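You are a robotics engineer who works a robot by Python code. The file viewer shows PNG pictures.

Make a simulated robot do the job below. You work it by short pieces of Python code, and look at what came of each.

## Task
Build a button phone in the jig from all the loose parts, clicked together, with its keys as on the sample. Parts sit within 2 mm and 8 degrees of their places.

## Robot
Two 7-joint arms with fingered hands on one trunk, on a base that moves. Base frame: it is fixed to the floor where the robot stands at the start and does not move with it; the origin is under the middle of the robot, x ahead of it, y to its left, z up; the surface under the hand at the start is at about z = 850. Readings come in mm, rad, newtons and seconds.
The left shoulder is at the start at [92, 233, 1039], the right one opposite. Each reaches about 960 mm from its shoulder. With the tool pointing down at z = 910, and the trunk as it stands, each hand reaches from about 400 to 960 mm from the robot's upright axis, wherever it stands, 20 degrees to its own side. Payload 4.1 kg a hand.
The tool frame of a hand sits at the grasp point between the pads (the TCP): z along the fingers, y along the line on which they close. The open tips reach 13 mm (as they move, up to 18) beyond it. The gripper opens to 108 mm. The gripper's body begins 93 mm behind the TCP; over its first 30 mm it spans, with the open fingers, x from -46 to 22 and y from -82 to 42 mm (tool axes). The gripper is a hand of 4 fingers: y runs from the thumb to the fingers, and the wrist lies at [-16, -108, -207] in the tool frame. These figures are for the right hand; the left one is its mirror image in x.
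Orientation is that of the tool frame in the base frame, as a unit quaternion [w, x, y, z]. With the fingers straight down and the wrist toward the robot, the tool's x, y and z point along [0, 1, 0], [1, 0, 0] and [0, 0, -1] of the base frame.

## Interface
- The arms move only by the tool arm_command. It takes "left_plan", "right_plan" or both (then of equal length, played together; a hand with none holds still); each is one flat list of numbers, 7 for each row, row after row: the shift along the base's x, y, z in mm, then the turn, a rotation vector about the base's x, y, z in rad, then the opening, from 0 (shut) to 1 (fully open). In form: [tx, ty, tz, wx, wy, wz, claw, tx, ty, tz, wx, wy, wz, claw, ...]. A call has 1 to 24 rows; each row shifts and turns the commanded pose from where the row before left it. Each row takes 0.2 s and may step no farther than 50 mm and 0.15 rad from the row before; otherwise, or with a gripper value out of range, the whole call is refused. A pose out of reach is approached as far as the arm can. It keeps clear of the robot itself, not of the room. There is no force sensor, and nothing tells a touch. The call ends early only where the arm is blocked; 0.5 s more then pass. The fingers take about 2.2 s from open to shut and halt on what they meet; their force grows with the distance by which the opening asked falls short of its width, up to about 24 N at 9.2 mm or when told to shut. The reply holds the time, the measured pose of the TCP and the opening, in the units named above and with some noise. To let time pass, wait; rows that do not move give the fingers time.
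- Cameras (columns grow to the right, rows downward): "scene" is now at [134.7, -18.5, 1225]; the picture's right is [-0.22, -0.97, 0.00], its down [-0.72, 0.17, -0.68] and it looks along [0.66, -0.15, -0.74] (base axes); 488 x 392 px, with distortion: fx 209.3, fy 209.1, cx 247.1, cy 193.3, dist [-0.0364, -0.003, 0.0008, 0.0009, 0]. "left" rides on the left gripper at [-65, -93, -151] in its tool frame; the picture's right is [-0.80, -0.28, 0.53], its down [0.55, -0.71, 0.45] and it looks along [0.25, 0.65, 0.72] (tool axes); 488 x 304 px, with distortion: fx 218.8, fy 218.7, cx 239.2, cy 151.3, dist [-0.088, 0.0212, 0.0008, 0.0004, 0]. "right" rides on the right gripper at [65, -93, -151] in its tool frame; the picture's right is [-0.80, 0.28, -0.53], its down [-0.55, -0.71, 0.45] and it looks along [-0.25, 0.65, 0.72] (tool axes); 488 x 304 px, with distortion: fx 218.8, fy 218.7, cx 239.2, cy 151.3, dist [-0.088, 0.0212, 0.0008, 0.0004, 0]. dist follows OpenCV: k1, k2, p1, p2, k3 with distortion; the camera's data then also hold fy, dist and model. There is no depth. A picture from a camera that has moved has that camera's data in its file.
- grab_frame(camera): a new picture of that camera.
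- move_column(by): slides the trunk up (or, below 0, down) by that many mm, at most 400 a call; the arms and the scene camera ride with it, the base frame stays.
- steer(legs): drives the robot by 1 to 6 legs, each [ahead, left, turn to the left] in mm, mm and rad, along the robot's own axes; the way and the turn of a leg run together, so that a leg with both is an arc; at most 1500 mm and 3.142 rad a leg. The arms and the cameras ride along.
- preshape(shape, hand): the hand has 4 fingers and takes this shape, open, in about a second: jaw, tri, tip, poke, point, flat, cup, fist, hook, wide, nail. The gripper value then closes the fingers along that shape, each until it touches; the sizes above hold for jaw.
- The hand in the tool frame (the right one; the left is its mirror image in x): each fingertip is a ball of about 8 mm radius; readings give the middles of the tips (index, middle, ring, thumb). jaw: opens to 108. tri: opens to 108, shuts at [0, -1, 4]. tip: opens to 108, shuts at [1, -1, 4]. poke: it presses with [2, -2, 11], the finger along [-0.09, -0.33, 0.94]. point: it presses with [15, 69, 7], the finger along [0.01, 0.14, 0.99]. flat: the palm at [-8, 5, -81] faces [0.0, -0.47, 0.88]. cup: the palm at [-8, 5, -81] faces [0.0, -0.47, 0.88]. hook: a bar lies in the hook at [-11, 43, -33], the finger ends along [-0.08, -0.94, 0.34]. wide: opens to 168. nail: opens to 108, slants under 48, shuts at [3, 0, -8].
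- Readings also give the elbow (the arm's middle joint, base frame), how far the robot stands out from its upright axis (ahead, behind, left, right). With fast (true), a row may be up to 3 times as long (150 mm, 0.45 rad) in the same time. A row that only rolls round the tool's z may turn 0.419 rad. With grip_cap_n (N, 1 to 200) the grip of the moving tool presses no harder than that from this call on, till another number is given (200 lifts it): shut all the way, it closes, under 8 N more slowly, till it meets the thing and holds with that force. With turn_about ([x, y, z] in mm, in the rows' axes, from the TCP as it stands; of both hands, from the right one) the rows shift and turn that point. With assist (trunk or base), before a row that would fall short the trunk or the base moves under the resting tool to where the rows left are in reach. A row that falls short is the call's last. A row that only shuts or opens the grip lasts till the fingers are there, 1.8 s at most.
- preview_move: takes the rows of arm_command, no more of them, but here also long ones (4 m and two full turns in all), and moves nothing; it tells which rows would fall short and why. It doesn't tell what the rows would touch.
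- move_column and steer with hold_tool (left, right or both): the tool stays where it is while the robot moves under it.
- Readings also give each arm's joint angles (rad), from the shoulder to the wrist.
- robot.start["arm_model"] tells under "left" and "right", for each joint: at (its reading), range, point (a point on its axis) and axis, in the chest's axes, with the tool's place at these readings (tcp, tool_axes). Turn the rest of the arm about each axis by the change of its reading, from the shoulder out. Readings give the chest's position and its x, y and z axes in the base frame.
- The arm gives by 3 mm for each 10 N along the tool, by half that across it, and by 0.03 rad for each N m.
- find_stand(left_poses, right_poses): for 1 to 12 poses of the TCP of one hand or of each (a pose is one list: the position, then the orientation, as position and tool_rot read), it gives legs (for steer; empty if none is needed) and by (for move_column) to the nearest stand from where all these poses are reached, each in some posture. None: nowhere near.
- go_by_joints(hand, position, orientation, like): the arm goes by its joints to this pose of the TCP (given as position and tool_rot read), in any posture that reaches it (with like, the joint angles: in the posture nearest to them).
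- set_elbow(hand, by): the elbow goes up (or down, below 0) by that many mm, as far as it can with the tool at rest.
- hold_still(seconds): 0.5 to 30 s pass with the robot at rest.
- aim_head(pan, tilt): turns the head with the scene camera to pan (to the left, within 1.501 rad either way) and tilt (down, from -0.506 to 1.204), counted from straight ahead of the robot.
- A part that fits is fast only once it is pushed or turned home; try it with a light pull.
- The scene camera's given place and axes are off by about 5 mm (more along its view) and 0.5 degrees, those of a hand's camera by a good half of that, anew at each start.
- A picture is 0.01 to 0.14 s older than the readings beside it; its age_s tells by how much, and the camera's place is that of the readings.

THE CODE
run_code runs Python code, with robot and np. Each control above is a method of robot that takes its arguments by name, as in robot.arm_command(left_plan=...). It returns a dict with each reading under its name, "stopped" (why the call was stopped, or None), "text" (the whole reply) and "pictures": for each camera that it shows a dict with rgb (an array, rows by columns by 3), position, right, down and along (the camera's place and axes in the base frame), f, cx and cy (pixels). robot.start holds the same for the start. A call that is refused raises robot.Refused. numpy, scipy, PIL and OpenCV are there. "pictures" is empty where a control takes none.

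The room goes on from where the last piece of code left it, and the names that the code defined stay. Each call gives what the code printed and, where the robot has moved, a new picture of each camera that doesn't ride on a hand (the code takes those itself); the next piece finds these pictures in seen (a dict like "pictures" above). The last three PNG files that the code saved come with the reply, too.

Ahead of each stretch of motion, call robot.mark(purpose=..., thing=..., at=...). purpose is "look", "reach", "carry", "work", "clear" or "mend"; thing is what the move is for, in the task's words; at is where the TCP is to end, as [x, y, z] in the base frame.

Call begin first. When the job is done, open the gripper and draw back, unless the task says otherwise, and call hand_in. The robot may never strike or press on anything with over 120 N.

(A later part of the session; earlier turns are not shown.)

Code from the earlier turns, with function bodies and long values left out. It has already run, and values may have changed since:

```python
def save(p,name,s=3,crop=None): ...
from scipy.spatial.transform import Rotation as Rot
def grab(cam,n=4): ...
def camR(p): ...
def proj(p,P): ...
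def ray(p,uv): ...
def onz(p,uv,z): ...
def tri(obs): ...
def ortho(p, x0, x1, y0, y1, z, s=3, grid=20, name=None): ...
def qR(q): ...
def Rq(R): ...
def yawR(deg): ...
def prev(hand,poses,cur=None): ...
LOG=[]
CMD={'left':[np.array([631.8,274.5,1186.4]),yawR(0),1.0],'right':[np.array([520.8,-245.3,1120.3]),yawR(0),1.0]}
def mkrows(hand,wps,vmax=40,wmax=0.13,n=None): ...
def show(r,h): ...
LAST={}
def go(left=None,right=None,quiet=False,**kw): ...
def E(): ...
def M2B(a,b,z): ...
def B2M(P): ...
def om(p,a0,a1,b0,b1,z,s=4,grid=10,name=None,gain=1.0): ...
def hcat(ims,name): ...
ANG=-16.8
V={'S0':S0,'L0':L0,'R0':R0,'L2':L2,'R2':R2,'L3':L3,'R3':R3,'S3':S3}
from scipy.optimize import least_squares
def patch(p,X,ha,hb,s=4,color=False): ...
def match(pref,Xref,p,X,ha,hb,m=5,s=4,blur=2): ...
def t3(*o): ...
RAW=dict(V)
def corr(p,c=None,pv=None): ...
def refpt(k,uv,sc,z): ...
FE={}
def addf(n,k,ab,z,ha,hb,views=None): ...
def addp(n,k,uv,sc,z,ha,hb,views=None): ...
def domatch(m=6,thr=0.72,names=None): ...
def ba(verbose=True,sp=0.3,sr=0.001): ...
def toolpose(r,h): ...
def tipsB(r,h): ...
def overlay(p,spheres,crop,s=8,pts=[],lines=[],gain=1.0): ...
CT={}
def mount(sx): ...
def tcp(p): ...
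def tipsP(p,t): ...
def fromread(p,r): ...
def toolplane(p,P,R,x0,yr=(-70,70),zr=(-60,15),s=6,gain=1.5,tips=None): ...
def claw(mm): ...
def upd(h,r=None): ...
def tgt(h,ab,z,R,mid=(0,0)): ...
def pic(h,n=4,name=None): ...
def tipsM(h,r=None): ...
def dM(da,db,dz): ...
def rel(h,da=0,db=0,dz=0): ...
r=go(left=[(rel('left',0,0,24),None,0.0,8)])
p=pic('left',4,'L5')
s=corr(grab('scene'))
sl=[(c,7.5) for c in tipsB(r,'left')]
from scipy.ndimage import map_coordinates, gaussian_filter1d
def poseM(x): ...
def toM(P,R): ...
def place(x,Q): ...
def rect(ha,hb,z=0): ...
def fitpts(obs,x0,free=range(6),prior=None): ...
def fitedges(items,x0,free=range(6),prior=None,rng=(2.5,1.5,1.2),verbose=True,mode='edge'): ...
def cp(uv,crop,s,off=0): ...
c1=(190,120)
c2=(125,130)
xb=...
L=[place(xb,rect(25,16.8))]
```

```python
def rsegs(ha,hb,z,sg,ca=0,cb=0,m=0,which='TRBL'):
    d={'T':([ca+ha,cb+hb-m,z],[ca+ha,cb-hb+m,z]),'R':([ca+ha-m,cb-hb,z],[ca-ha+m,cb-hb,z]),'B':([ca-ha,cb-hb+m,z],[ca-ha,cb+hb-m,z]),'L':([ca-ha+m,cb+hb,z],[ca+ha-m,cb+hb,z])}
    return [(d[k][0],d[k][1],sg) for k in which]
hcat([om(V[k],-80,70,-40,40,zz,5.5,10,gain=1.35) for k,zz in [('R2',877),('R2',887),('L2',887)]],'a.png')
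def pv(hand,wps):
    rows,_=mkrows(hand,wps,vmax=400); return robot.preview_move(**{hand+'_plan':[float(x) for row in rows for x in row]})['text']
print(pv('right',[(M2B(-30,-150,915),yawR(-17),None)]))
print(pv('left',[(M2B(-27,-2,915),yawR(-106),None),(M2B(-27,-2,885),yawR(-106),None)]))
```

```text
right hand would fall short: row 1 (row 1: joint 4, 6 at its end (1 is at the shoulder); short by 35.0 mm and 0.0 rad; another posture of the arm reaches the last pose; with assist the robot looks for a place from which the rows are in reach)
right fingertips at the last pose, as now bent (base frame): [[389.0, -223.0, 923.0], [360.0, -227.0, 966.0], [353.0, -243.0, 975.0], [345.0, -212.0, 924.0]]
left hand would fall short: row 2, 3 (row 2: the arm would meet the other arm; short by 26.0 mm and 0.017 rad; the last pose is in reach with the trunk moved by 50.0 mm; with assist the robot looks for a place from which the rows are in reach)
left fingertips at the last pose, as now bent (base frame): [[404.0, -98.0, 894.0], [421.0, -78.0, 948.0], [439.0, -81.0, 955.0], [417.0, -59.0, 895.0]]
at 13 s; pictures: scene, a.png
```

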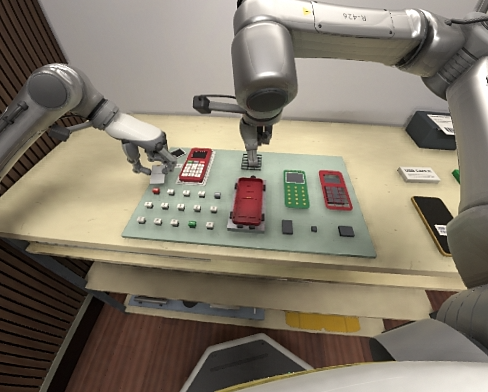

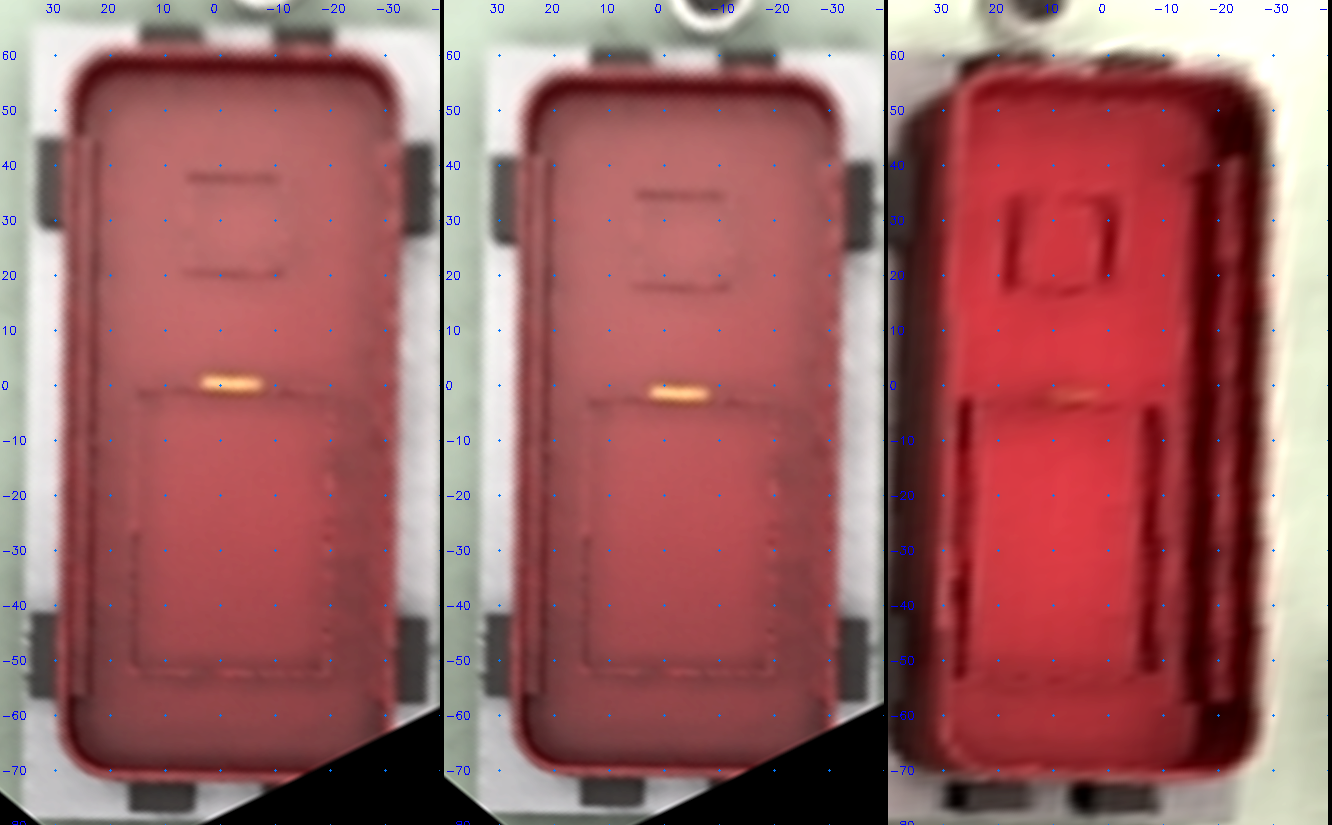

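```python
def camat(h,P,R):
    pos,M=CT[h]; q=dict(RAW['R3' if h=='right' else 'L3']); q['position']=P+R.apply(pos); q['right'],q['down'],q['along']=R.apply(M); return q
for a,b,z,yw in [(0,-165,905,-10),(10,-165,905,0),(20,-160,905,10),(30,-165,905,20),(0,-170,905,10),(-10,-170,905,20),(40,-170,905,35)]:
    P=M2B(a,b,z);R=yawR(yw); q=camat('right',P,R)
    print((a,b,z,yw),np.round(B2M(q['position'])),np.round(proj(q,M2B([-70,-70,60,60],[27,-30,27,-30],884))).tolist(),pv('right',[(P,R,None)]).split('\n')[0][:110])
```

```text
(0, -165, 905, -10) [-100. -111. 1056.] [[-68.0, 103.0], [18.0, 162.0], [103.0, 40.0], [148.0, 77.0]] right hand would fall short: row 1 (row 1: joint 4, 6 at its end (1 is at the shoulder); short by 18.0 mm and 
(10, -165, 905, 0) [ -98. -130. 1056.] [[-32.0, 76.0], [25.0, 137.0], [128.0, 41.0], [164.0, 79.0]] every row is in reach
(20, -160, 905, 10) [ -92. -144. 1056.] [[4.0, 60.0], [39.0, 119.0], [153.0, 47.0], [180.0, 85.0]] every row is in reach
(30, -165, 905, 20) [ -83. -169. 1056.] [[33.0, 39.0], [50.0, 93.0], [171.0, 47.0], [190.0, 84.0]] every row is in reach
(0, -170, 905, 10) [-112. -154. 1056.] [[31.0, 48.0], [63.0, 101.0], [163.0, 40.0], [189.0, 75.0]] every row is in reach
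(-10, -170, 905, 20) [-123. -174. 1056.] [[85.0, 38.0], [103.0, 85.0], [197.0, 47.0], [216.0, 80.0]] every row is in reach
(40, -170, 905, 35) [ -69. -203. 1056.] [[84.0, 23.0], [83.0, 64.0], [201.0, 53.0], [210.0, 87.0]] every row is in reach
at 13 s; pictures: scene
```

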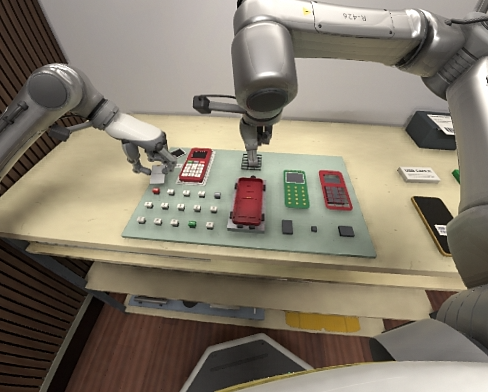

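```python
robot.mark(purpose='carry',thing='battery',at=[float(x) for x in M2B(-27,-2,886)])
upd('left')
Rk=yawR(-106.6)
r=go(left=[(rel('left',-2,-3,16),None,0.0,8),(rel('left',-10,-22,28),None,0.0,12),(tgt('left',(-20,20),914,Rk,(-1,0)),Rk,0.0,22),(tgt('left',(-26,-2),908,Rk,(-1,0)),Rk,0.0,10)],
     right=[(M2B(30,-120,925),yawR(0),None,35),(M2B(0,-170,905),yawR(10),None,25)])
print(tipsM('left'))
p=pic('left',4,'L6');q=pic('right',4,'R6');s=corr(grab('scene'))
save(p,'a.png',3);save(q,'b.png',3)
```

```text
left t 18.2 pos [415.0, -81.0, 907.8] err [-2.1  0.6  0. ] rot err [-0.002 -0.002  0.003] open 0.0 tips [-3.0, 6.4, -8.4] [-2.6, -4.8, -9.5] stopped None
right t 18.2 pos [390.1, -246.2, 904.6] err [-0.8  1.5 -0.4] rot err [0.003 0.003 0.005] open 29.7 tips [2.7, 21.3, -8.1] [-0.4, -22.9, -8.7] stopped None
[[-28.1  -9.8 916.2]
 [-27.7   1.4 917.3]]
at 18 s; pictures: scene, a.png, b.png
```

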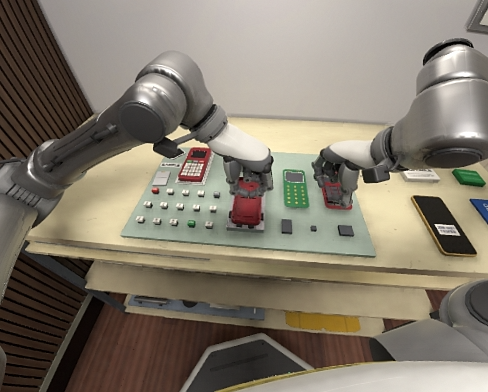

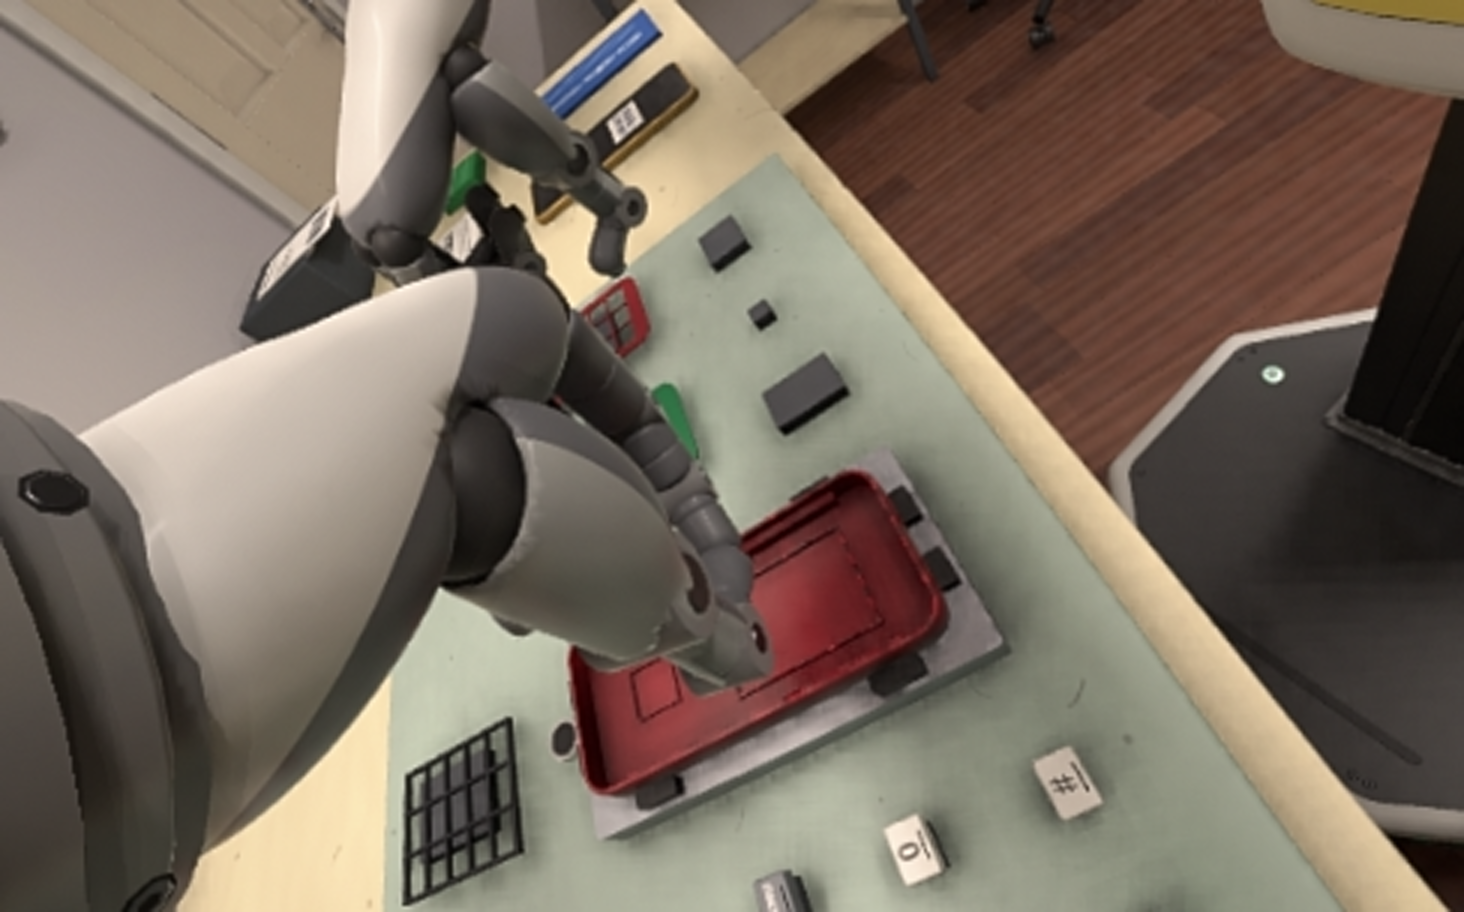

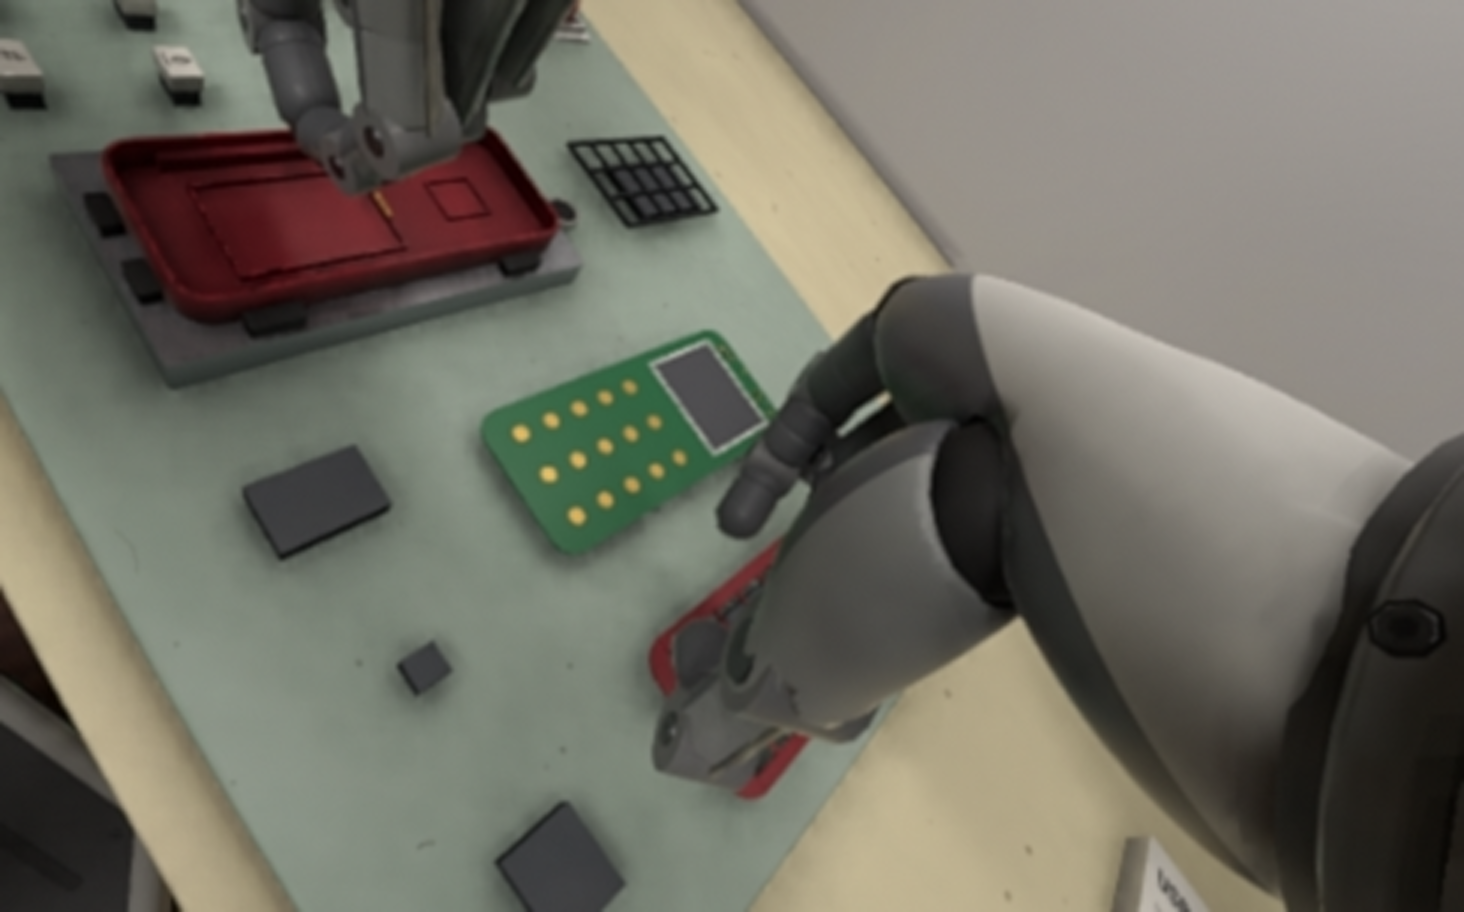

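```python
S6=s
hcat([overlay(V['S3'],[],(115,140,230,240),6),overlay(S6,[],(115,140,230,240),6)],'a.png')
hcat([om(S6,-10,110,170,270,865.5,6,10),om(V['S3'],-10,110,170,270,865.5,6,10)],'b.png')
hcat([overlay(p,[],(170,35,230,100),12,gain=1.5),overlay(q,[],(80,5,160,75),10,gain=2)],'c.png')
```

```text
at 18 s; pictures: a.png, b.png, c.png
```

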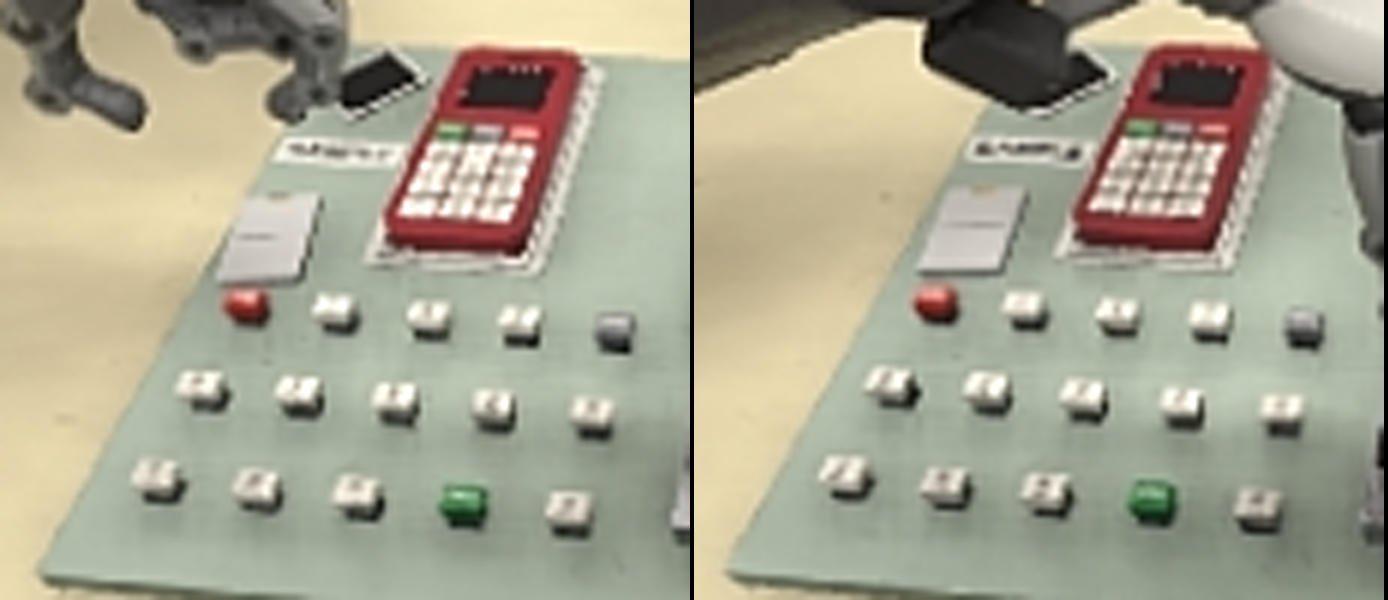

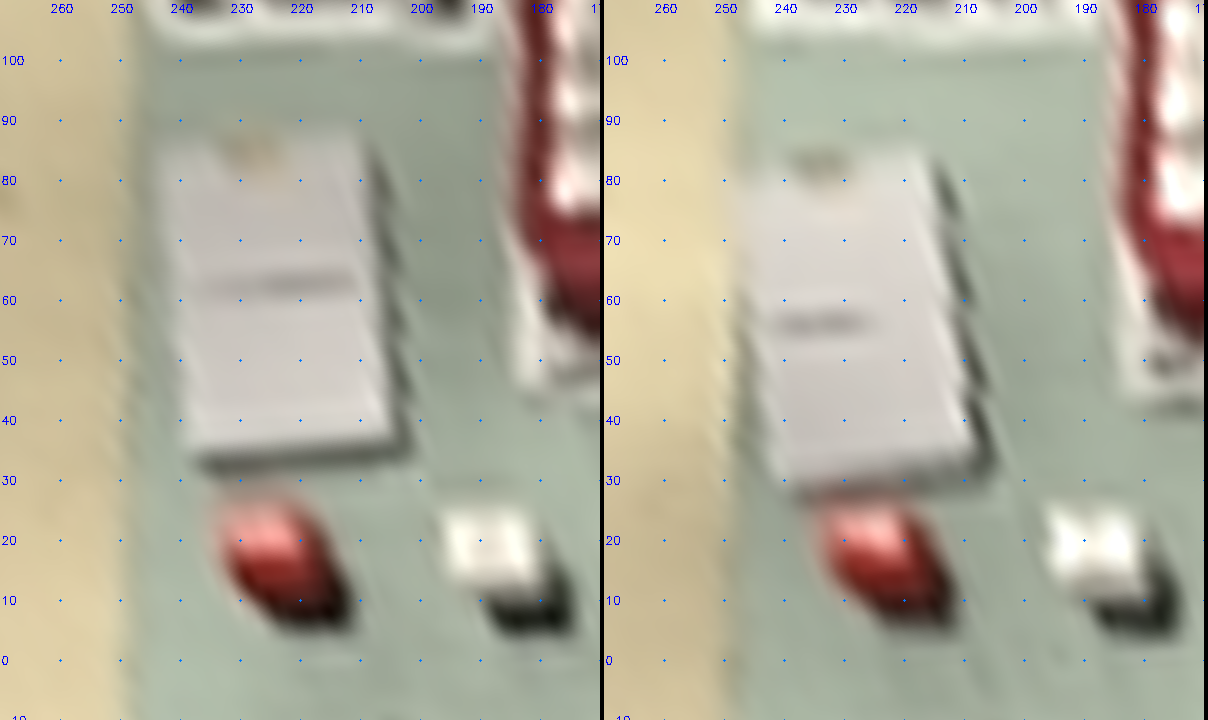

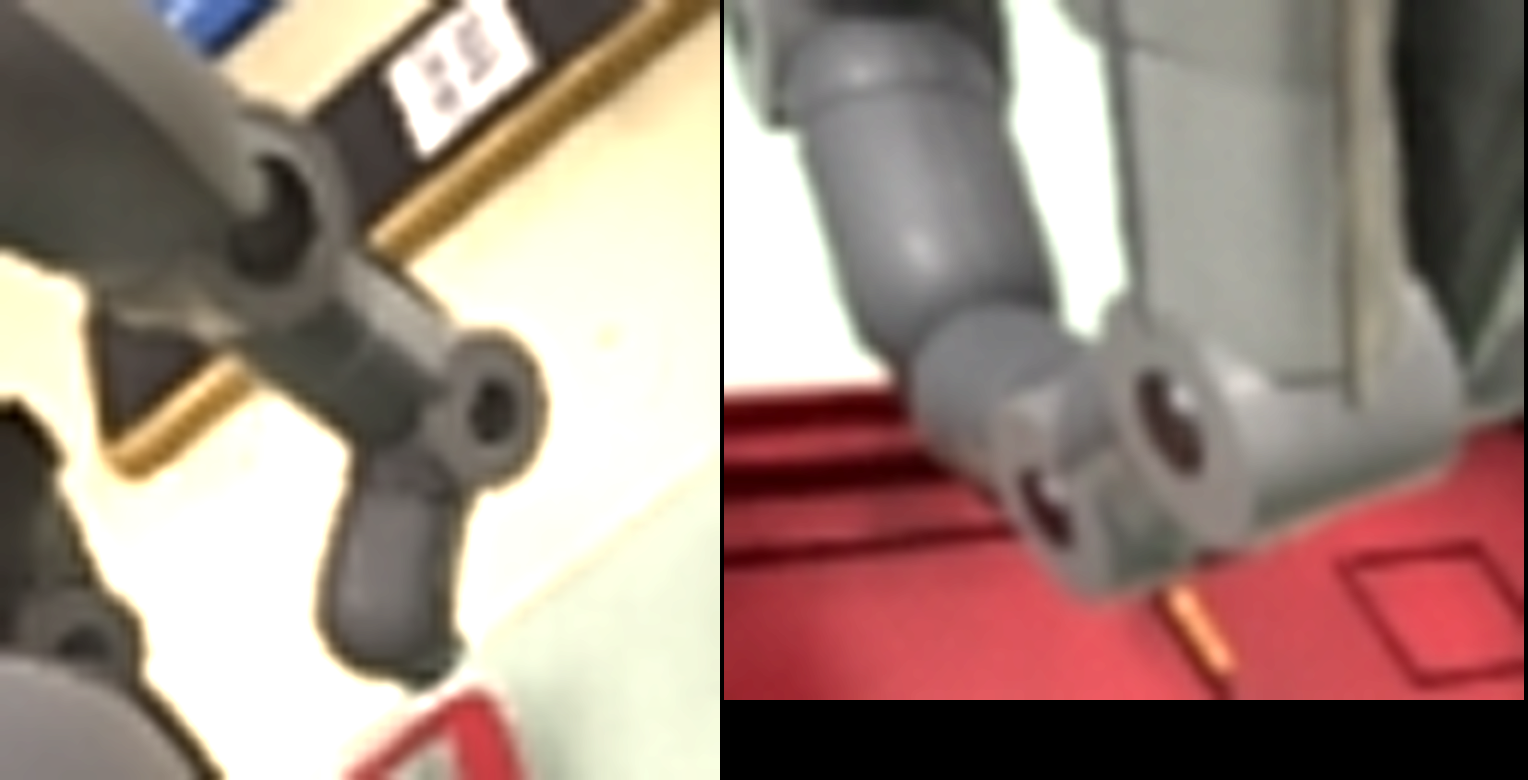

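```python
for n in FE:
    if FE[n]['views']: FE[n]['views']=FE[n]['views']+['L6','R6']
for n in ['battery','battBR','battBL']: FE[n]['no']=FE[n].get('no',[])+['L5','L6','R6']
RAW.pop('L5',None);V.pop('L5',None)
addp('blk1','R6',(317,498),3,867,19,14,['R6','L6','L2','S0','S3'])
addp('blk2','R6',(424,662),3,867,6,6,['R6','L6','L2'])
addp('blk3','R6',(560,862),3,867,14,18,['R6','L6','S0','S3'])
addp('pocket','R3',(551,778),3,876,12,12,['R2','R3','L6','R6'])
FE['gold']['no']=['L6']
domatch(3);ba(0);domatch(3);ba(2)
hcat([om(V[k],-80,100,-45,45,876,4.2,10,gain=1.5) for k in ['L6','R6','R2','R3']],'a.png')
hcat([om(V[k],-80,100,-45,45,884.5,4.2,10,gain=1.5) for k in ['L6','R6','R2','R3']],'b.png')
```

```text
cost 33.81306193822202 390
left [-0.46  2.42 -2.88] [0.0006 0.0034 0.0027] sd [1.06 1.01 1.38] [0.0017 0.0017 0.0013]
right [-0.17  1.38 -0.26] [0.0001 0.0025 0.0083] sd [1.11 1.06 1.45] [0.002  0.002  0.0013]
scene [-0.96 -1.75 -1.91] [ 0.002  -0.0075 -0.0014] sd [2.05 2.28 1.79] [0.0042 0.0038 0.0023]
S0 [-0. -0. -0.] [-0.1 -0.2 -0.2] n 11 rms 0.12 {}
L0 [ 0.1  0.  -0.1] [0.1 0.5 0.1] n 9 rms 0.1 {}
R0 [0.1 0.2 0. ] [-0.1  0.2 -0.7] n 9 rms 0.12 {}
L2 [-0.   0.3  0.2] [-1.3 -0.5 -0.3] n 30 rms 0.11 {}
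R2 [-0.   0.   0.1] [0.  0.1 0.2] n 12 rms 0.1 {}
L3 [-0.1 -0.3 -0. ] [1.  0.3 0.7] n 26 rms 0.11 {}
R3 [-0.1 -0.2 -0.1] [ 0.4 -0.3  0.9] n 11 rms 0.11 {}
S3 [ 0. -0. -0.] [0.1 0.  0.2] n 9 rms 0.19 {}
L4 [ 0.3  0.1 -0.1] [ 0.4  0.8 -0.5] n 24 rms 0.13 {}
L6 [-0.3 -0.  -0.1] [-0.1 -0.9  0.2] n 4 rms 0.11 {}
R6 [0. 0. 0.] [-0.3  0.2  0.2] n 8 rms 0.16 {}
s_top [108.5 145.9 878.8] [0.6 0.6 1.9] ['R3', 'S0', 'R0', 'L2', 'R2', 'S3']
s_bot [ 71.8 147.2 878.5] [0.6 0.6 1.8] ['R3', 'S0', 'L2', 'R2', 'L3', 'S3']
display [164.7 218.1 865.2] [0.7 0.6 1.9] ['R3', 'S0', 'L0', 'R0', 'L2', 'R2', 'S3', 'L4']
speaker [ 80.2  -7.9 865.4] [0.6 0.6 1.8] ['R3', 'R0', 'L2', 'R2', 'L3', 'L4', 'L6', 'R6']
gold [ -1.5  -1.9 878.7] [0.5 0.6 1.8] ['R3', 'R0', 'L2', 'R2', 'L3', 'S3', 'L4', 'R6']
lat1 [118.4   2.2 868.9] [0.6 0.6 1.9] ['R2', 'S0', 'R0', 'R3', 'L6', 'R6']
pcb1 [  27.2 -100.9  869.2] [0.6 0.6 1.9] ['R2', 'S0', 'R0', 'L2', 'L3', 'S3', 'L4', 'R6']
pcb2 [   4.2 -111.   868.9] [0.6 0.6 1.9] ['R2', 'S0', 'L2', 'L3', 'S3', 'R6']
battery [ 52.7 229.8 866.7] [0.6 0.6 2. ] ['L2', 'S0', 'L0', 'S3']
matFL [202.6 249.1 858.9] [0.7 0.6 1.9] ['R3', 'S0', 'L0', 'R0', 'L2', 'R2', 'L3', 'L4']
sheetBR [ 44.9 110.4 864.1] [0.5 0.6 1.8] ['R3', 'S0', 'R0', 'L2', 'R2', 'L3', 'S3']
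kEND [ 10.4 220.5 874.6] [0.5 0.6 2.1] ['L3', 'L0', 'L2', 'L4']
k* [  9.3 184.2 874.7] [0.5 0.9 2.1] ['L3', 'L2', 'L4']
k4 [  8.4 146.4 874.5] [0.5 1.  2.1] ['L3', 'L2', 'L4']
k7 [  8.1 110.5 874.7] [0.5 0.6 1.8] ['L3', 'L2', 'R2', 'R3', 'L4']
kMENU [  6.8  73.  874.1] [0.6 1.2 2. ] ['L3', 'L2', 'L4']
k6 [-32.3 222.5 874.6] [0.5 0.7 2.1] ['L3', 'L2', 'L4']
k3 [-31.6 184.8 874.4] [0.5 0.8 2. ] ['L3', 'L2', 'L4']
k9 [-32.3 148.9 874.5] [0.5 0.9 2. ] ['L3', 'L2', 'L4']
k2 [-33.5 110.3 874.1] [0.5 1.  2. ] ['L3', 'L2', 'L4']
k0 [-33.8  75.8 874.6] [0.5 0.6 1.8] ['L3', 'L2', 'L4', 'L6', 'R6']
k1 [-72.6 223.6 874.2] [0.5 0.6 2. ] ['L3', 'L2', 'L4']
k8 [-73.8 185.7 874.1] [0.5 0.7 2. ] ['L3', 'L2', 'L4']
k5 [-73.6 151.  874.2] [0.5 0.8 1.9] ['L3', 'L2', 'L4']
kCALL [-74.3 112.2 873.8] [0.5 0.9 1.9] ['L3', 'L2', 'L4']
k# [-75.5  76.4 874.3] [0.5 0.6 1.8] ['L3', 'L2', 'L4', 'L6']
speck [ -9.2 207.8 861.2] [0.5 0.7 2.1] ['L3', 'L0', 'L2', 'L4']
battBR [ 33.6 207.9 865.7] [0.5 0.7 2.1] ['L3', 'L0', 'L2', 'L4']
battBL [ 28.7 241.1 866.3] [0.6 0.6 2.2] ['L3', 'L0', 'L2', 'L4']
sheetBL [ 45.1 185.  864. ] [0.6 0.7 2. ] ['L3', 'L0', 'L2', 'L4']
label2 [116.3 211.9 862.2] [0.6 0.6 1.9] ['R3', 'S0', 'L0', 'R0', 'L2', 'R2']
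blk1 [-64.4 -85.4 863.2] [0.7 0.7 2.1] ['R6', 'S0', 'S3']
pocket [ 28.1  -2.2 875. ] [0.6 0.6 1.9] ['R3', 'R6']
at 18 s; pictures: a.png, b.png
```

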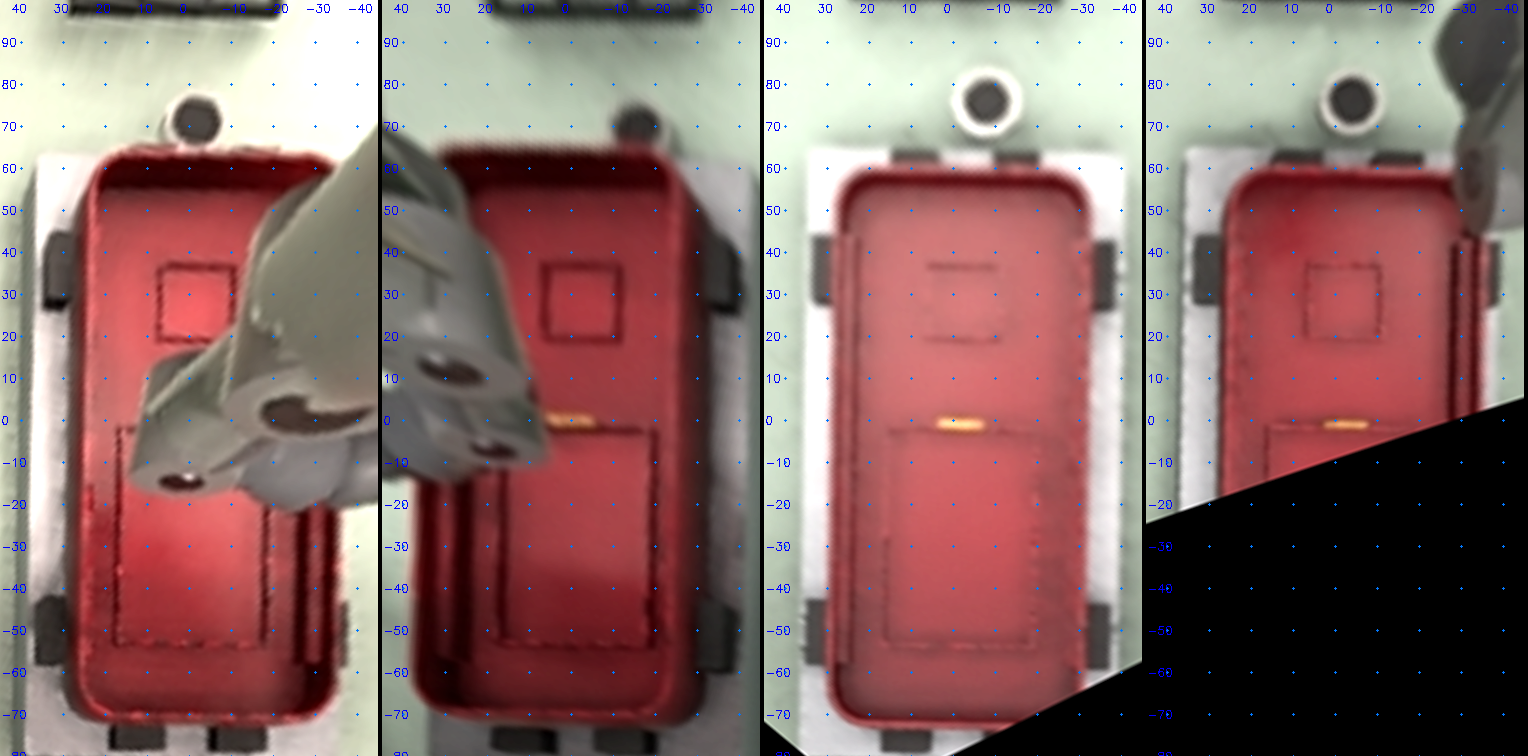

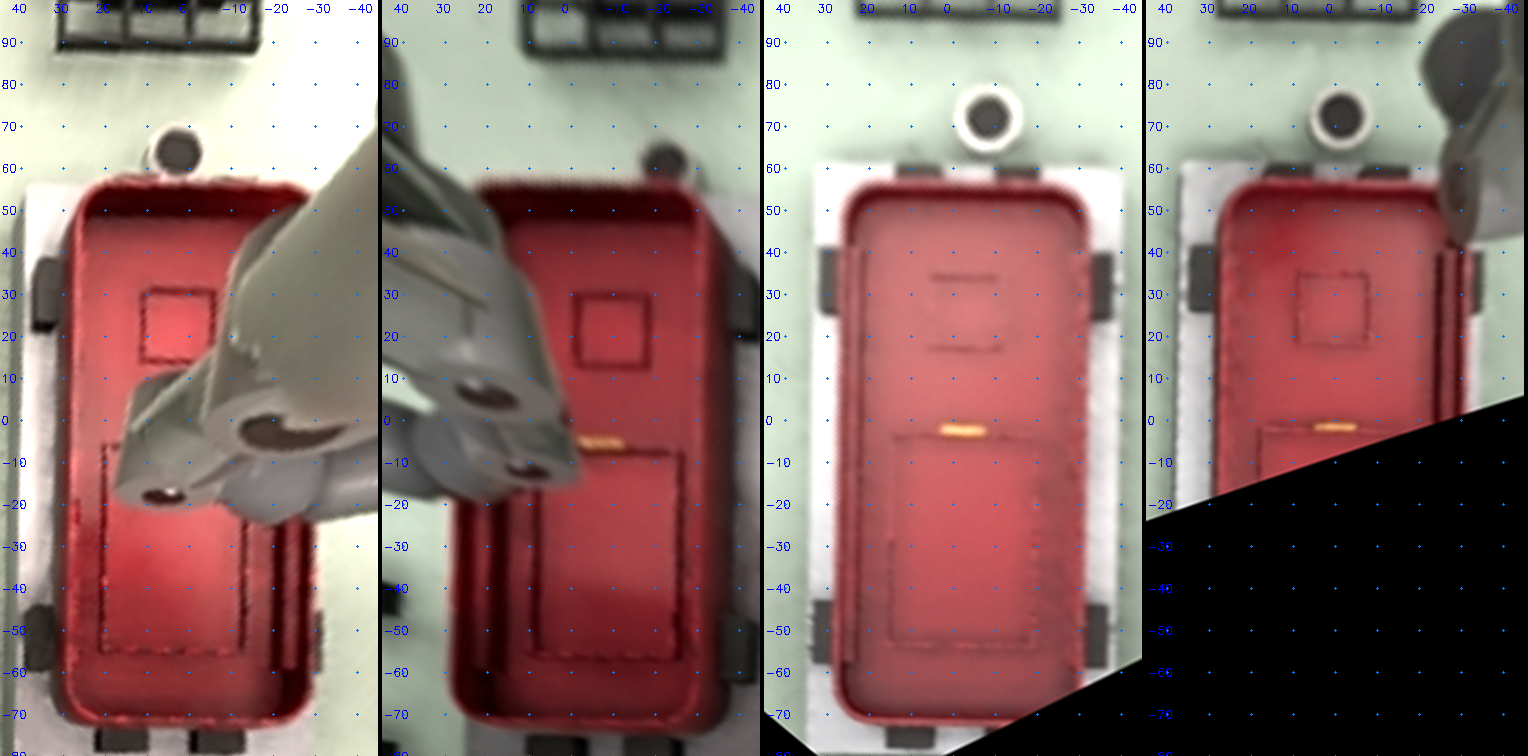

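```python
vs=['L6','R6','R2','R3','L2','L3','L4']
xp=fitedges([(V[k],rsegs(8.9,8.9,0,'D',m=1.5,which=w),1) for k,w in [('L6','TBL'),('R6','TRBL'),('R2','TB'),('R3','TRBL'),('L2','RL'),('L3','RL'),('L4','RL')]],[28,-2.2,875.8,-.6,0,0],free=[0,1,2])
xb=fitedges([(V[k],sg,1) for k,sg in [('L6',rsegs(25.7,17.7,0,'D',m=2,which='B')+[([10,17.7,0],[-23,17.7,0],'D'),([0,-17.7,0],[-23,-17.7,0],'D')]),('R6',rsegs(25.7,17.7,0,'D',m=2,which='BR')+[([10,17.7,0],[-23,17.7,0],'D'),([25.7,-6,0],[25.7,-16,0],'D')]),('R2',rsegs(25.7,17.7,0,'D',m=2,which='TBL')),('L2',rsegs(25.7,17.7,0,'D',m=2,which='RL')),('L4',rsegs(25.7,17.7,0,'D',m=2,which='RL'))]],[-27.7,-1.6,875.8,-.6,0,0],free=[0,1,2,3])
xr=fitedges([(V[k],sg,1) for k,sg in [('L6',rsegs(64,28.7,0,'L',m=12,which='BL')+[([64,18,0],[64,-15,0],'L'),([-25,-28.7,0],[-52,-28.7,0],'L')]),('R6',rsegs(64,28.7,0,'L',m=12,which='BR')+[([-20,28.7,0],[-52,28.7,0],'L')]),('R2',rsegs(64,28.7,0,'L',m=12,which='TB')),('L2',rsegs(64,28.7,0,'L',m=12,which='LB')),('L3',rsegs(64,28.7,0,'L',m=12,which='L'))]],[-7.5,-1.7,884.5,-.6,0,0],free=[0,1,2,3])
L=[place(xp,rect(8.9,8.9)),place(xb,rect(25.7,17.7)),place(xr,rect(64,28.7))]
hcat([overlay(V['L6'],[],(180,145,340,285),5,lines=L,gain=1.5),overlay(V['R6'],[],(20,30,200,130),4,lines=L,gain=2)],'a.png')
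```

```text
edge fit [ 2.7790e+01 -2.0100e+00  8.7581e+02 -6.0000e-01  0.0000e+00  0.0000e+00] n [25, 29, 16, 42, 12, 11, 12] med px [0.1, 0.2, 0.15, 0.2, 0.1, 0.3, 0.4]
edge fit [-28.46  -1.35 875.65  -1.18   0.     0.  ] n [56, 83, 55, 45, 42] med px [0.59, 0.11, 0.61, 0.09, 0.21]
edge fit [ -7.88  -0.93 885.64  -1.39   0.     0.  ] n [124, 109, 38, 59, 48] med px [0.1, 0.42, 0.21, 0.19, 0.18]
at 18 s; pictures: a.png
```

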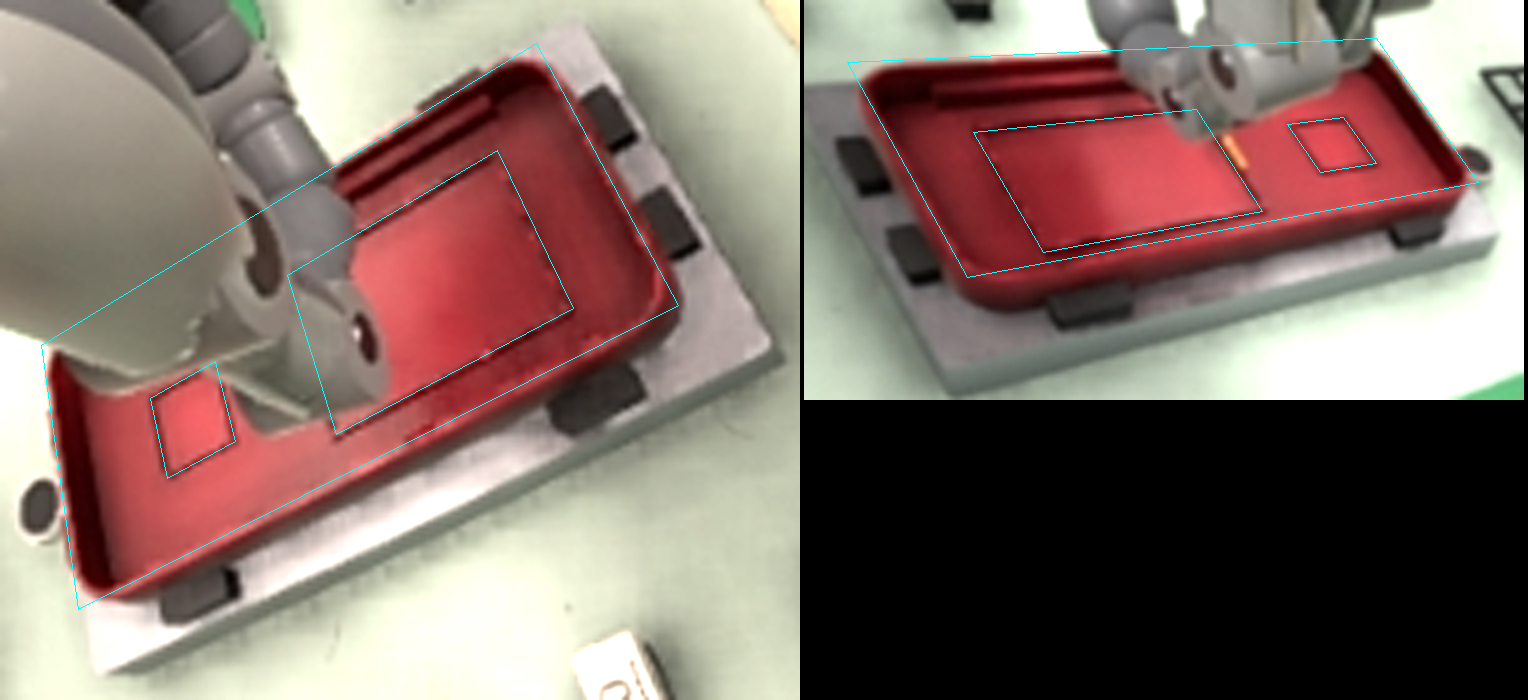

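```python
XB={n:M2B(*f['X']) for n,f in FE.items()}
ORG=M2B(-7.7,-1.65,0)[:2]; ANG=-17.5
for n,f in FE.items(): f['X']=B2M(XB[n])
print({n:np.round(FE[n]['X'],1).tolist() for n in ['speaker','pocket','gold','lat1','pcb1','pcb2','display']})
Rk=yawR(ANG-90)
sp=FE['speaker']['X']
robot.mark(purpose='reach',thing='speaker',at=[float(x) for x in M2B(sp[0],sp[1],872)])
r=robot.preshape(shape='tip',hand='left'); LAST['r']=r; upd('left'); CMD['left'][2]=1.0
r=go(left=[(tgt('left',sp[:2],905,Rk,(-1,-1)),Rk,0.23,16),(tgt('left',sp[:2],890,Rk,(-1,-1)),Rk,0.23,8)])
print(r['left_fingertips'],tipsM('left'))
p=pic('left',4,'L7');q=pic('right');s=corr(grab('scene'))
sl=[(c,7.5) for c in tipsB(r,'left')]
hcat([overlay(p,sl,(190,120,330,260),6,gain=1.3),overlay(q,sl,(140,10,250,110),6,gain=1.8)],'a.png')
```

```text
{'speaker': [87.9, -5.2, 865.4], 'pocket': [35.8, -0.1, 875.0], 'gold': [6.2, -0.1, 878.7], 'lat1': [126.1, 5.4, 868.9], 'pcb1': [36.1, -98.9, 869.2], 'pcb2': [13.2, -109.2, 868.9], 'display': [169.7, 221.8, 865.2]}
left t 21.4 pos [515.7, -117.4, 891.0] err [-1.6  0.2  1. ] rot err [0.001 0.004 0.002] open 24.3 tips [-0.2, 18.1, 4.2] [0.7, -21.4, 2.7] stopped None
[[-0.2, 18.1, 4.2], [8.9, -4.0, -50.5], [26.7, -8.1, -60.5], [0.7, -21.4, 2.7]] [[ 89.4 -24.5 886.8]
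 [ 90.3  15.  888.3]]
at 22 s; pictures: scene, a.png
```

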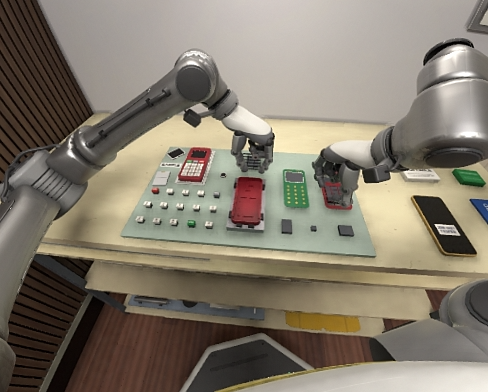

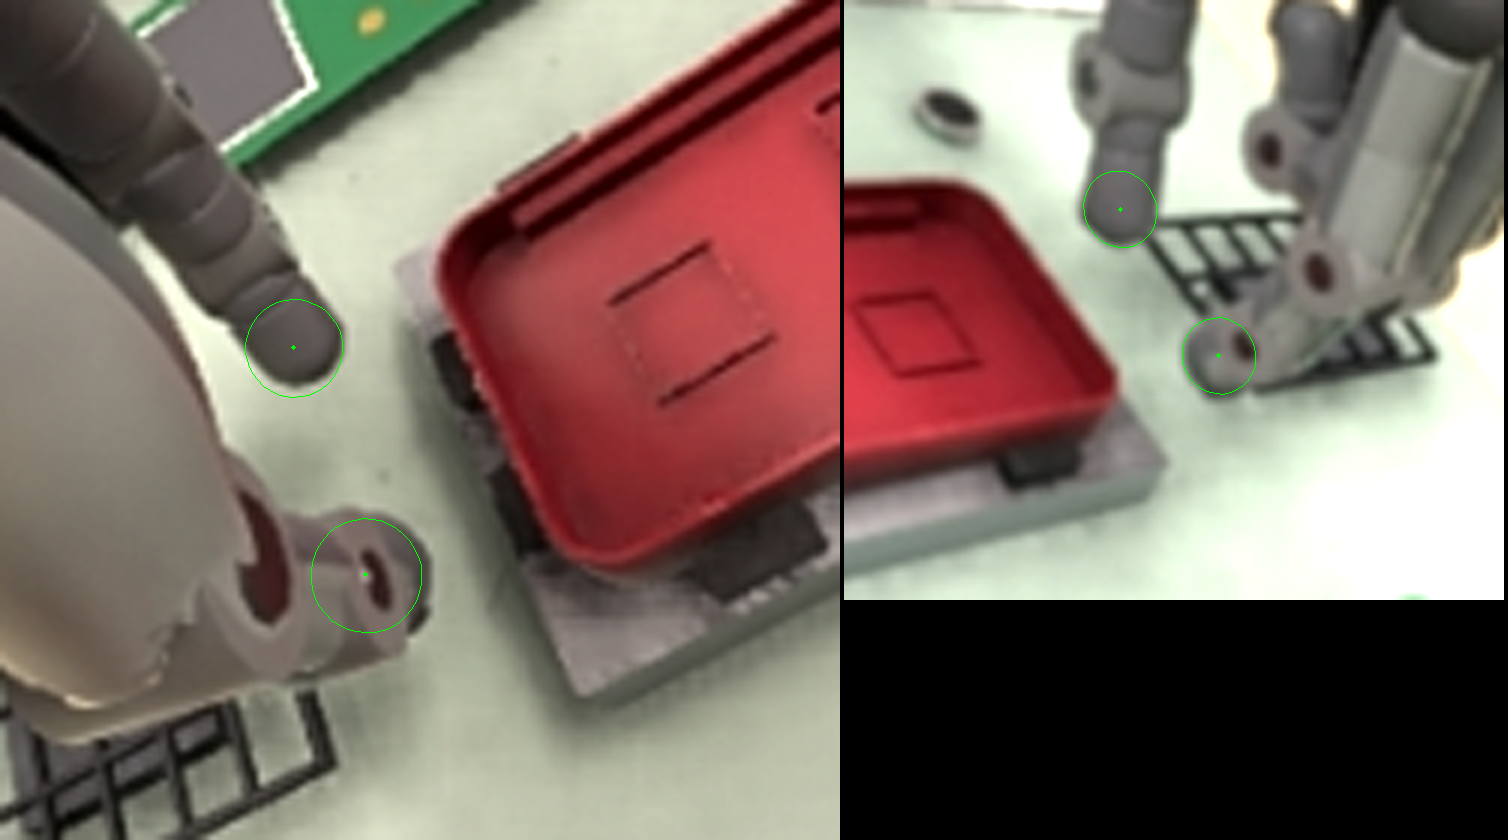

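```python
save(p,'a.png',3)
hcat([om(s,-90,230,-260,270,865.5,2.6,20)],'b.png')
hcat([om(x,40,130,10,120,865.4,4.5,10) for x in (p,q,s)],'c.png')
print(LOG[-1]['text'])
```

```text
t: 21.4
left_position: [515.7, -117.4, 891.0]
left_tool_rot: [0.0, 0.988, -0.151, -0.002]
left_opening: 24.3
left_shape: tip
left_fingertips: [[-0.2, 18.1, 4.2], [8.9, -4.0, -50.5], [26.7, -8.1, -60.5], [0.7, -21.4, 2.7]]
left_joint angles: [1.311, 0.438, -0.813, 1.85, 1.662, -1.401, -0.276]
left_elbow: [472.1, 287.3, 968.3]
right_position: [391.0, -247.3, 904.7]
right_tool_rot: [-0.002, 0.641, 0.768, 0.0]
right_opening: 29.7
right_shape: nail
right_fingertips: [[2.7, 21.3, -8.1], [-10.7, -3.9, -51.4], [-27.0, -7.2, -59.6], [-0.4, -22.9, -8.7]]
right_joint angles: [0.843, 1.553, -0.337, 2.515, -1.702, 1.438, -2.094]
right_elbow: [205.0, -601.7, 1071.1]
left joints allow a turn about the tool's z of: [2.793, -3.316]
trunk travel left (down, up): [-525.0, 415.0]
robot x, y, heading: [-1.5, 2.9, -0.002]
stands out: [608.0, 289.0, 353.0, 669.0]
chest position: [3.8, -1.7, 1017.2]
chest axes: [[1.0, 0.0, -0.0037], [0.0, 1.0, 0.0017], [0.0037, -0.0017, 1.0]]
head pan, tilt: [-0.227, 0.826]
at 22 s; pictures: a.png, b.png, c.png
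```

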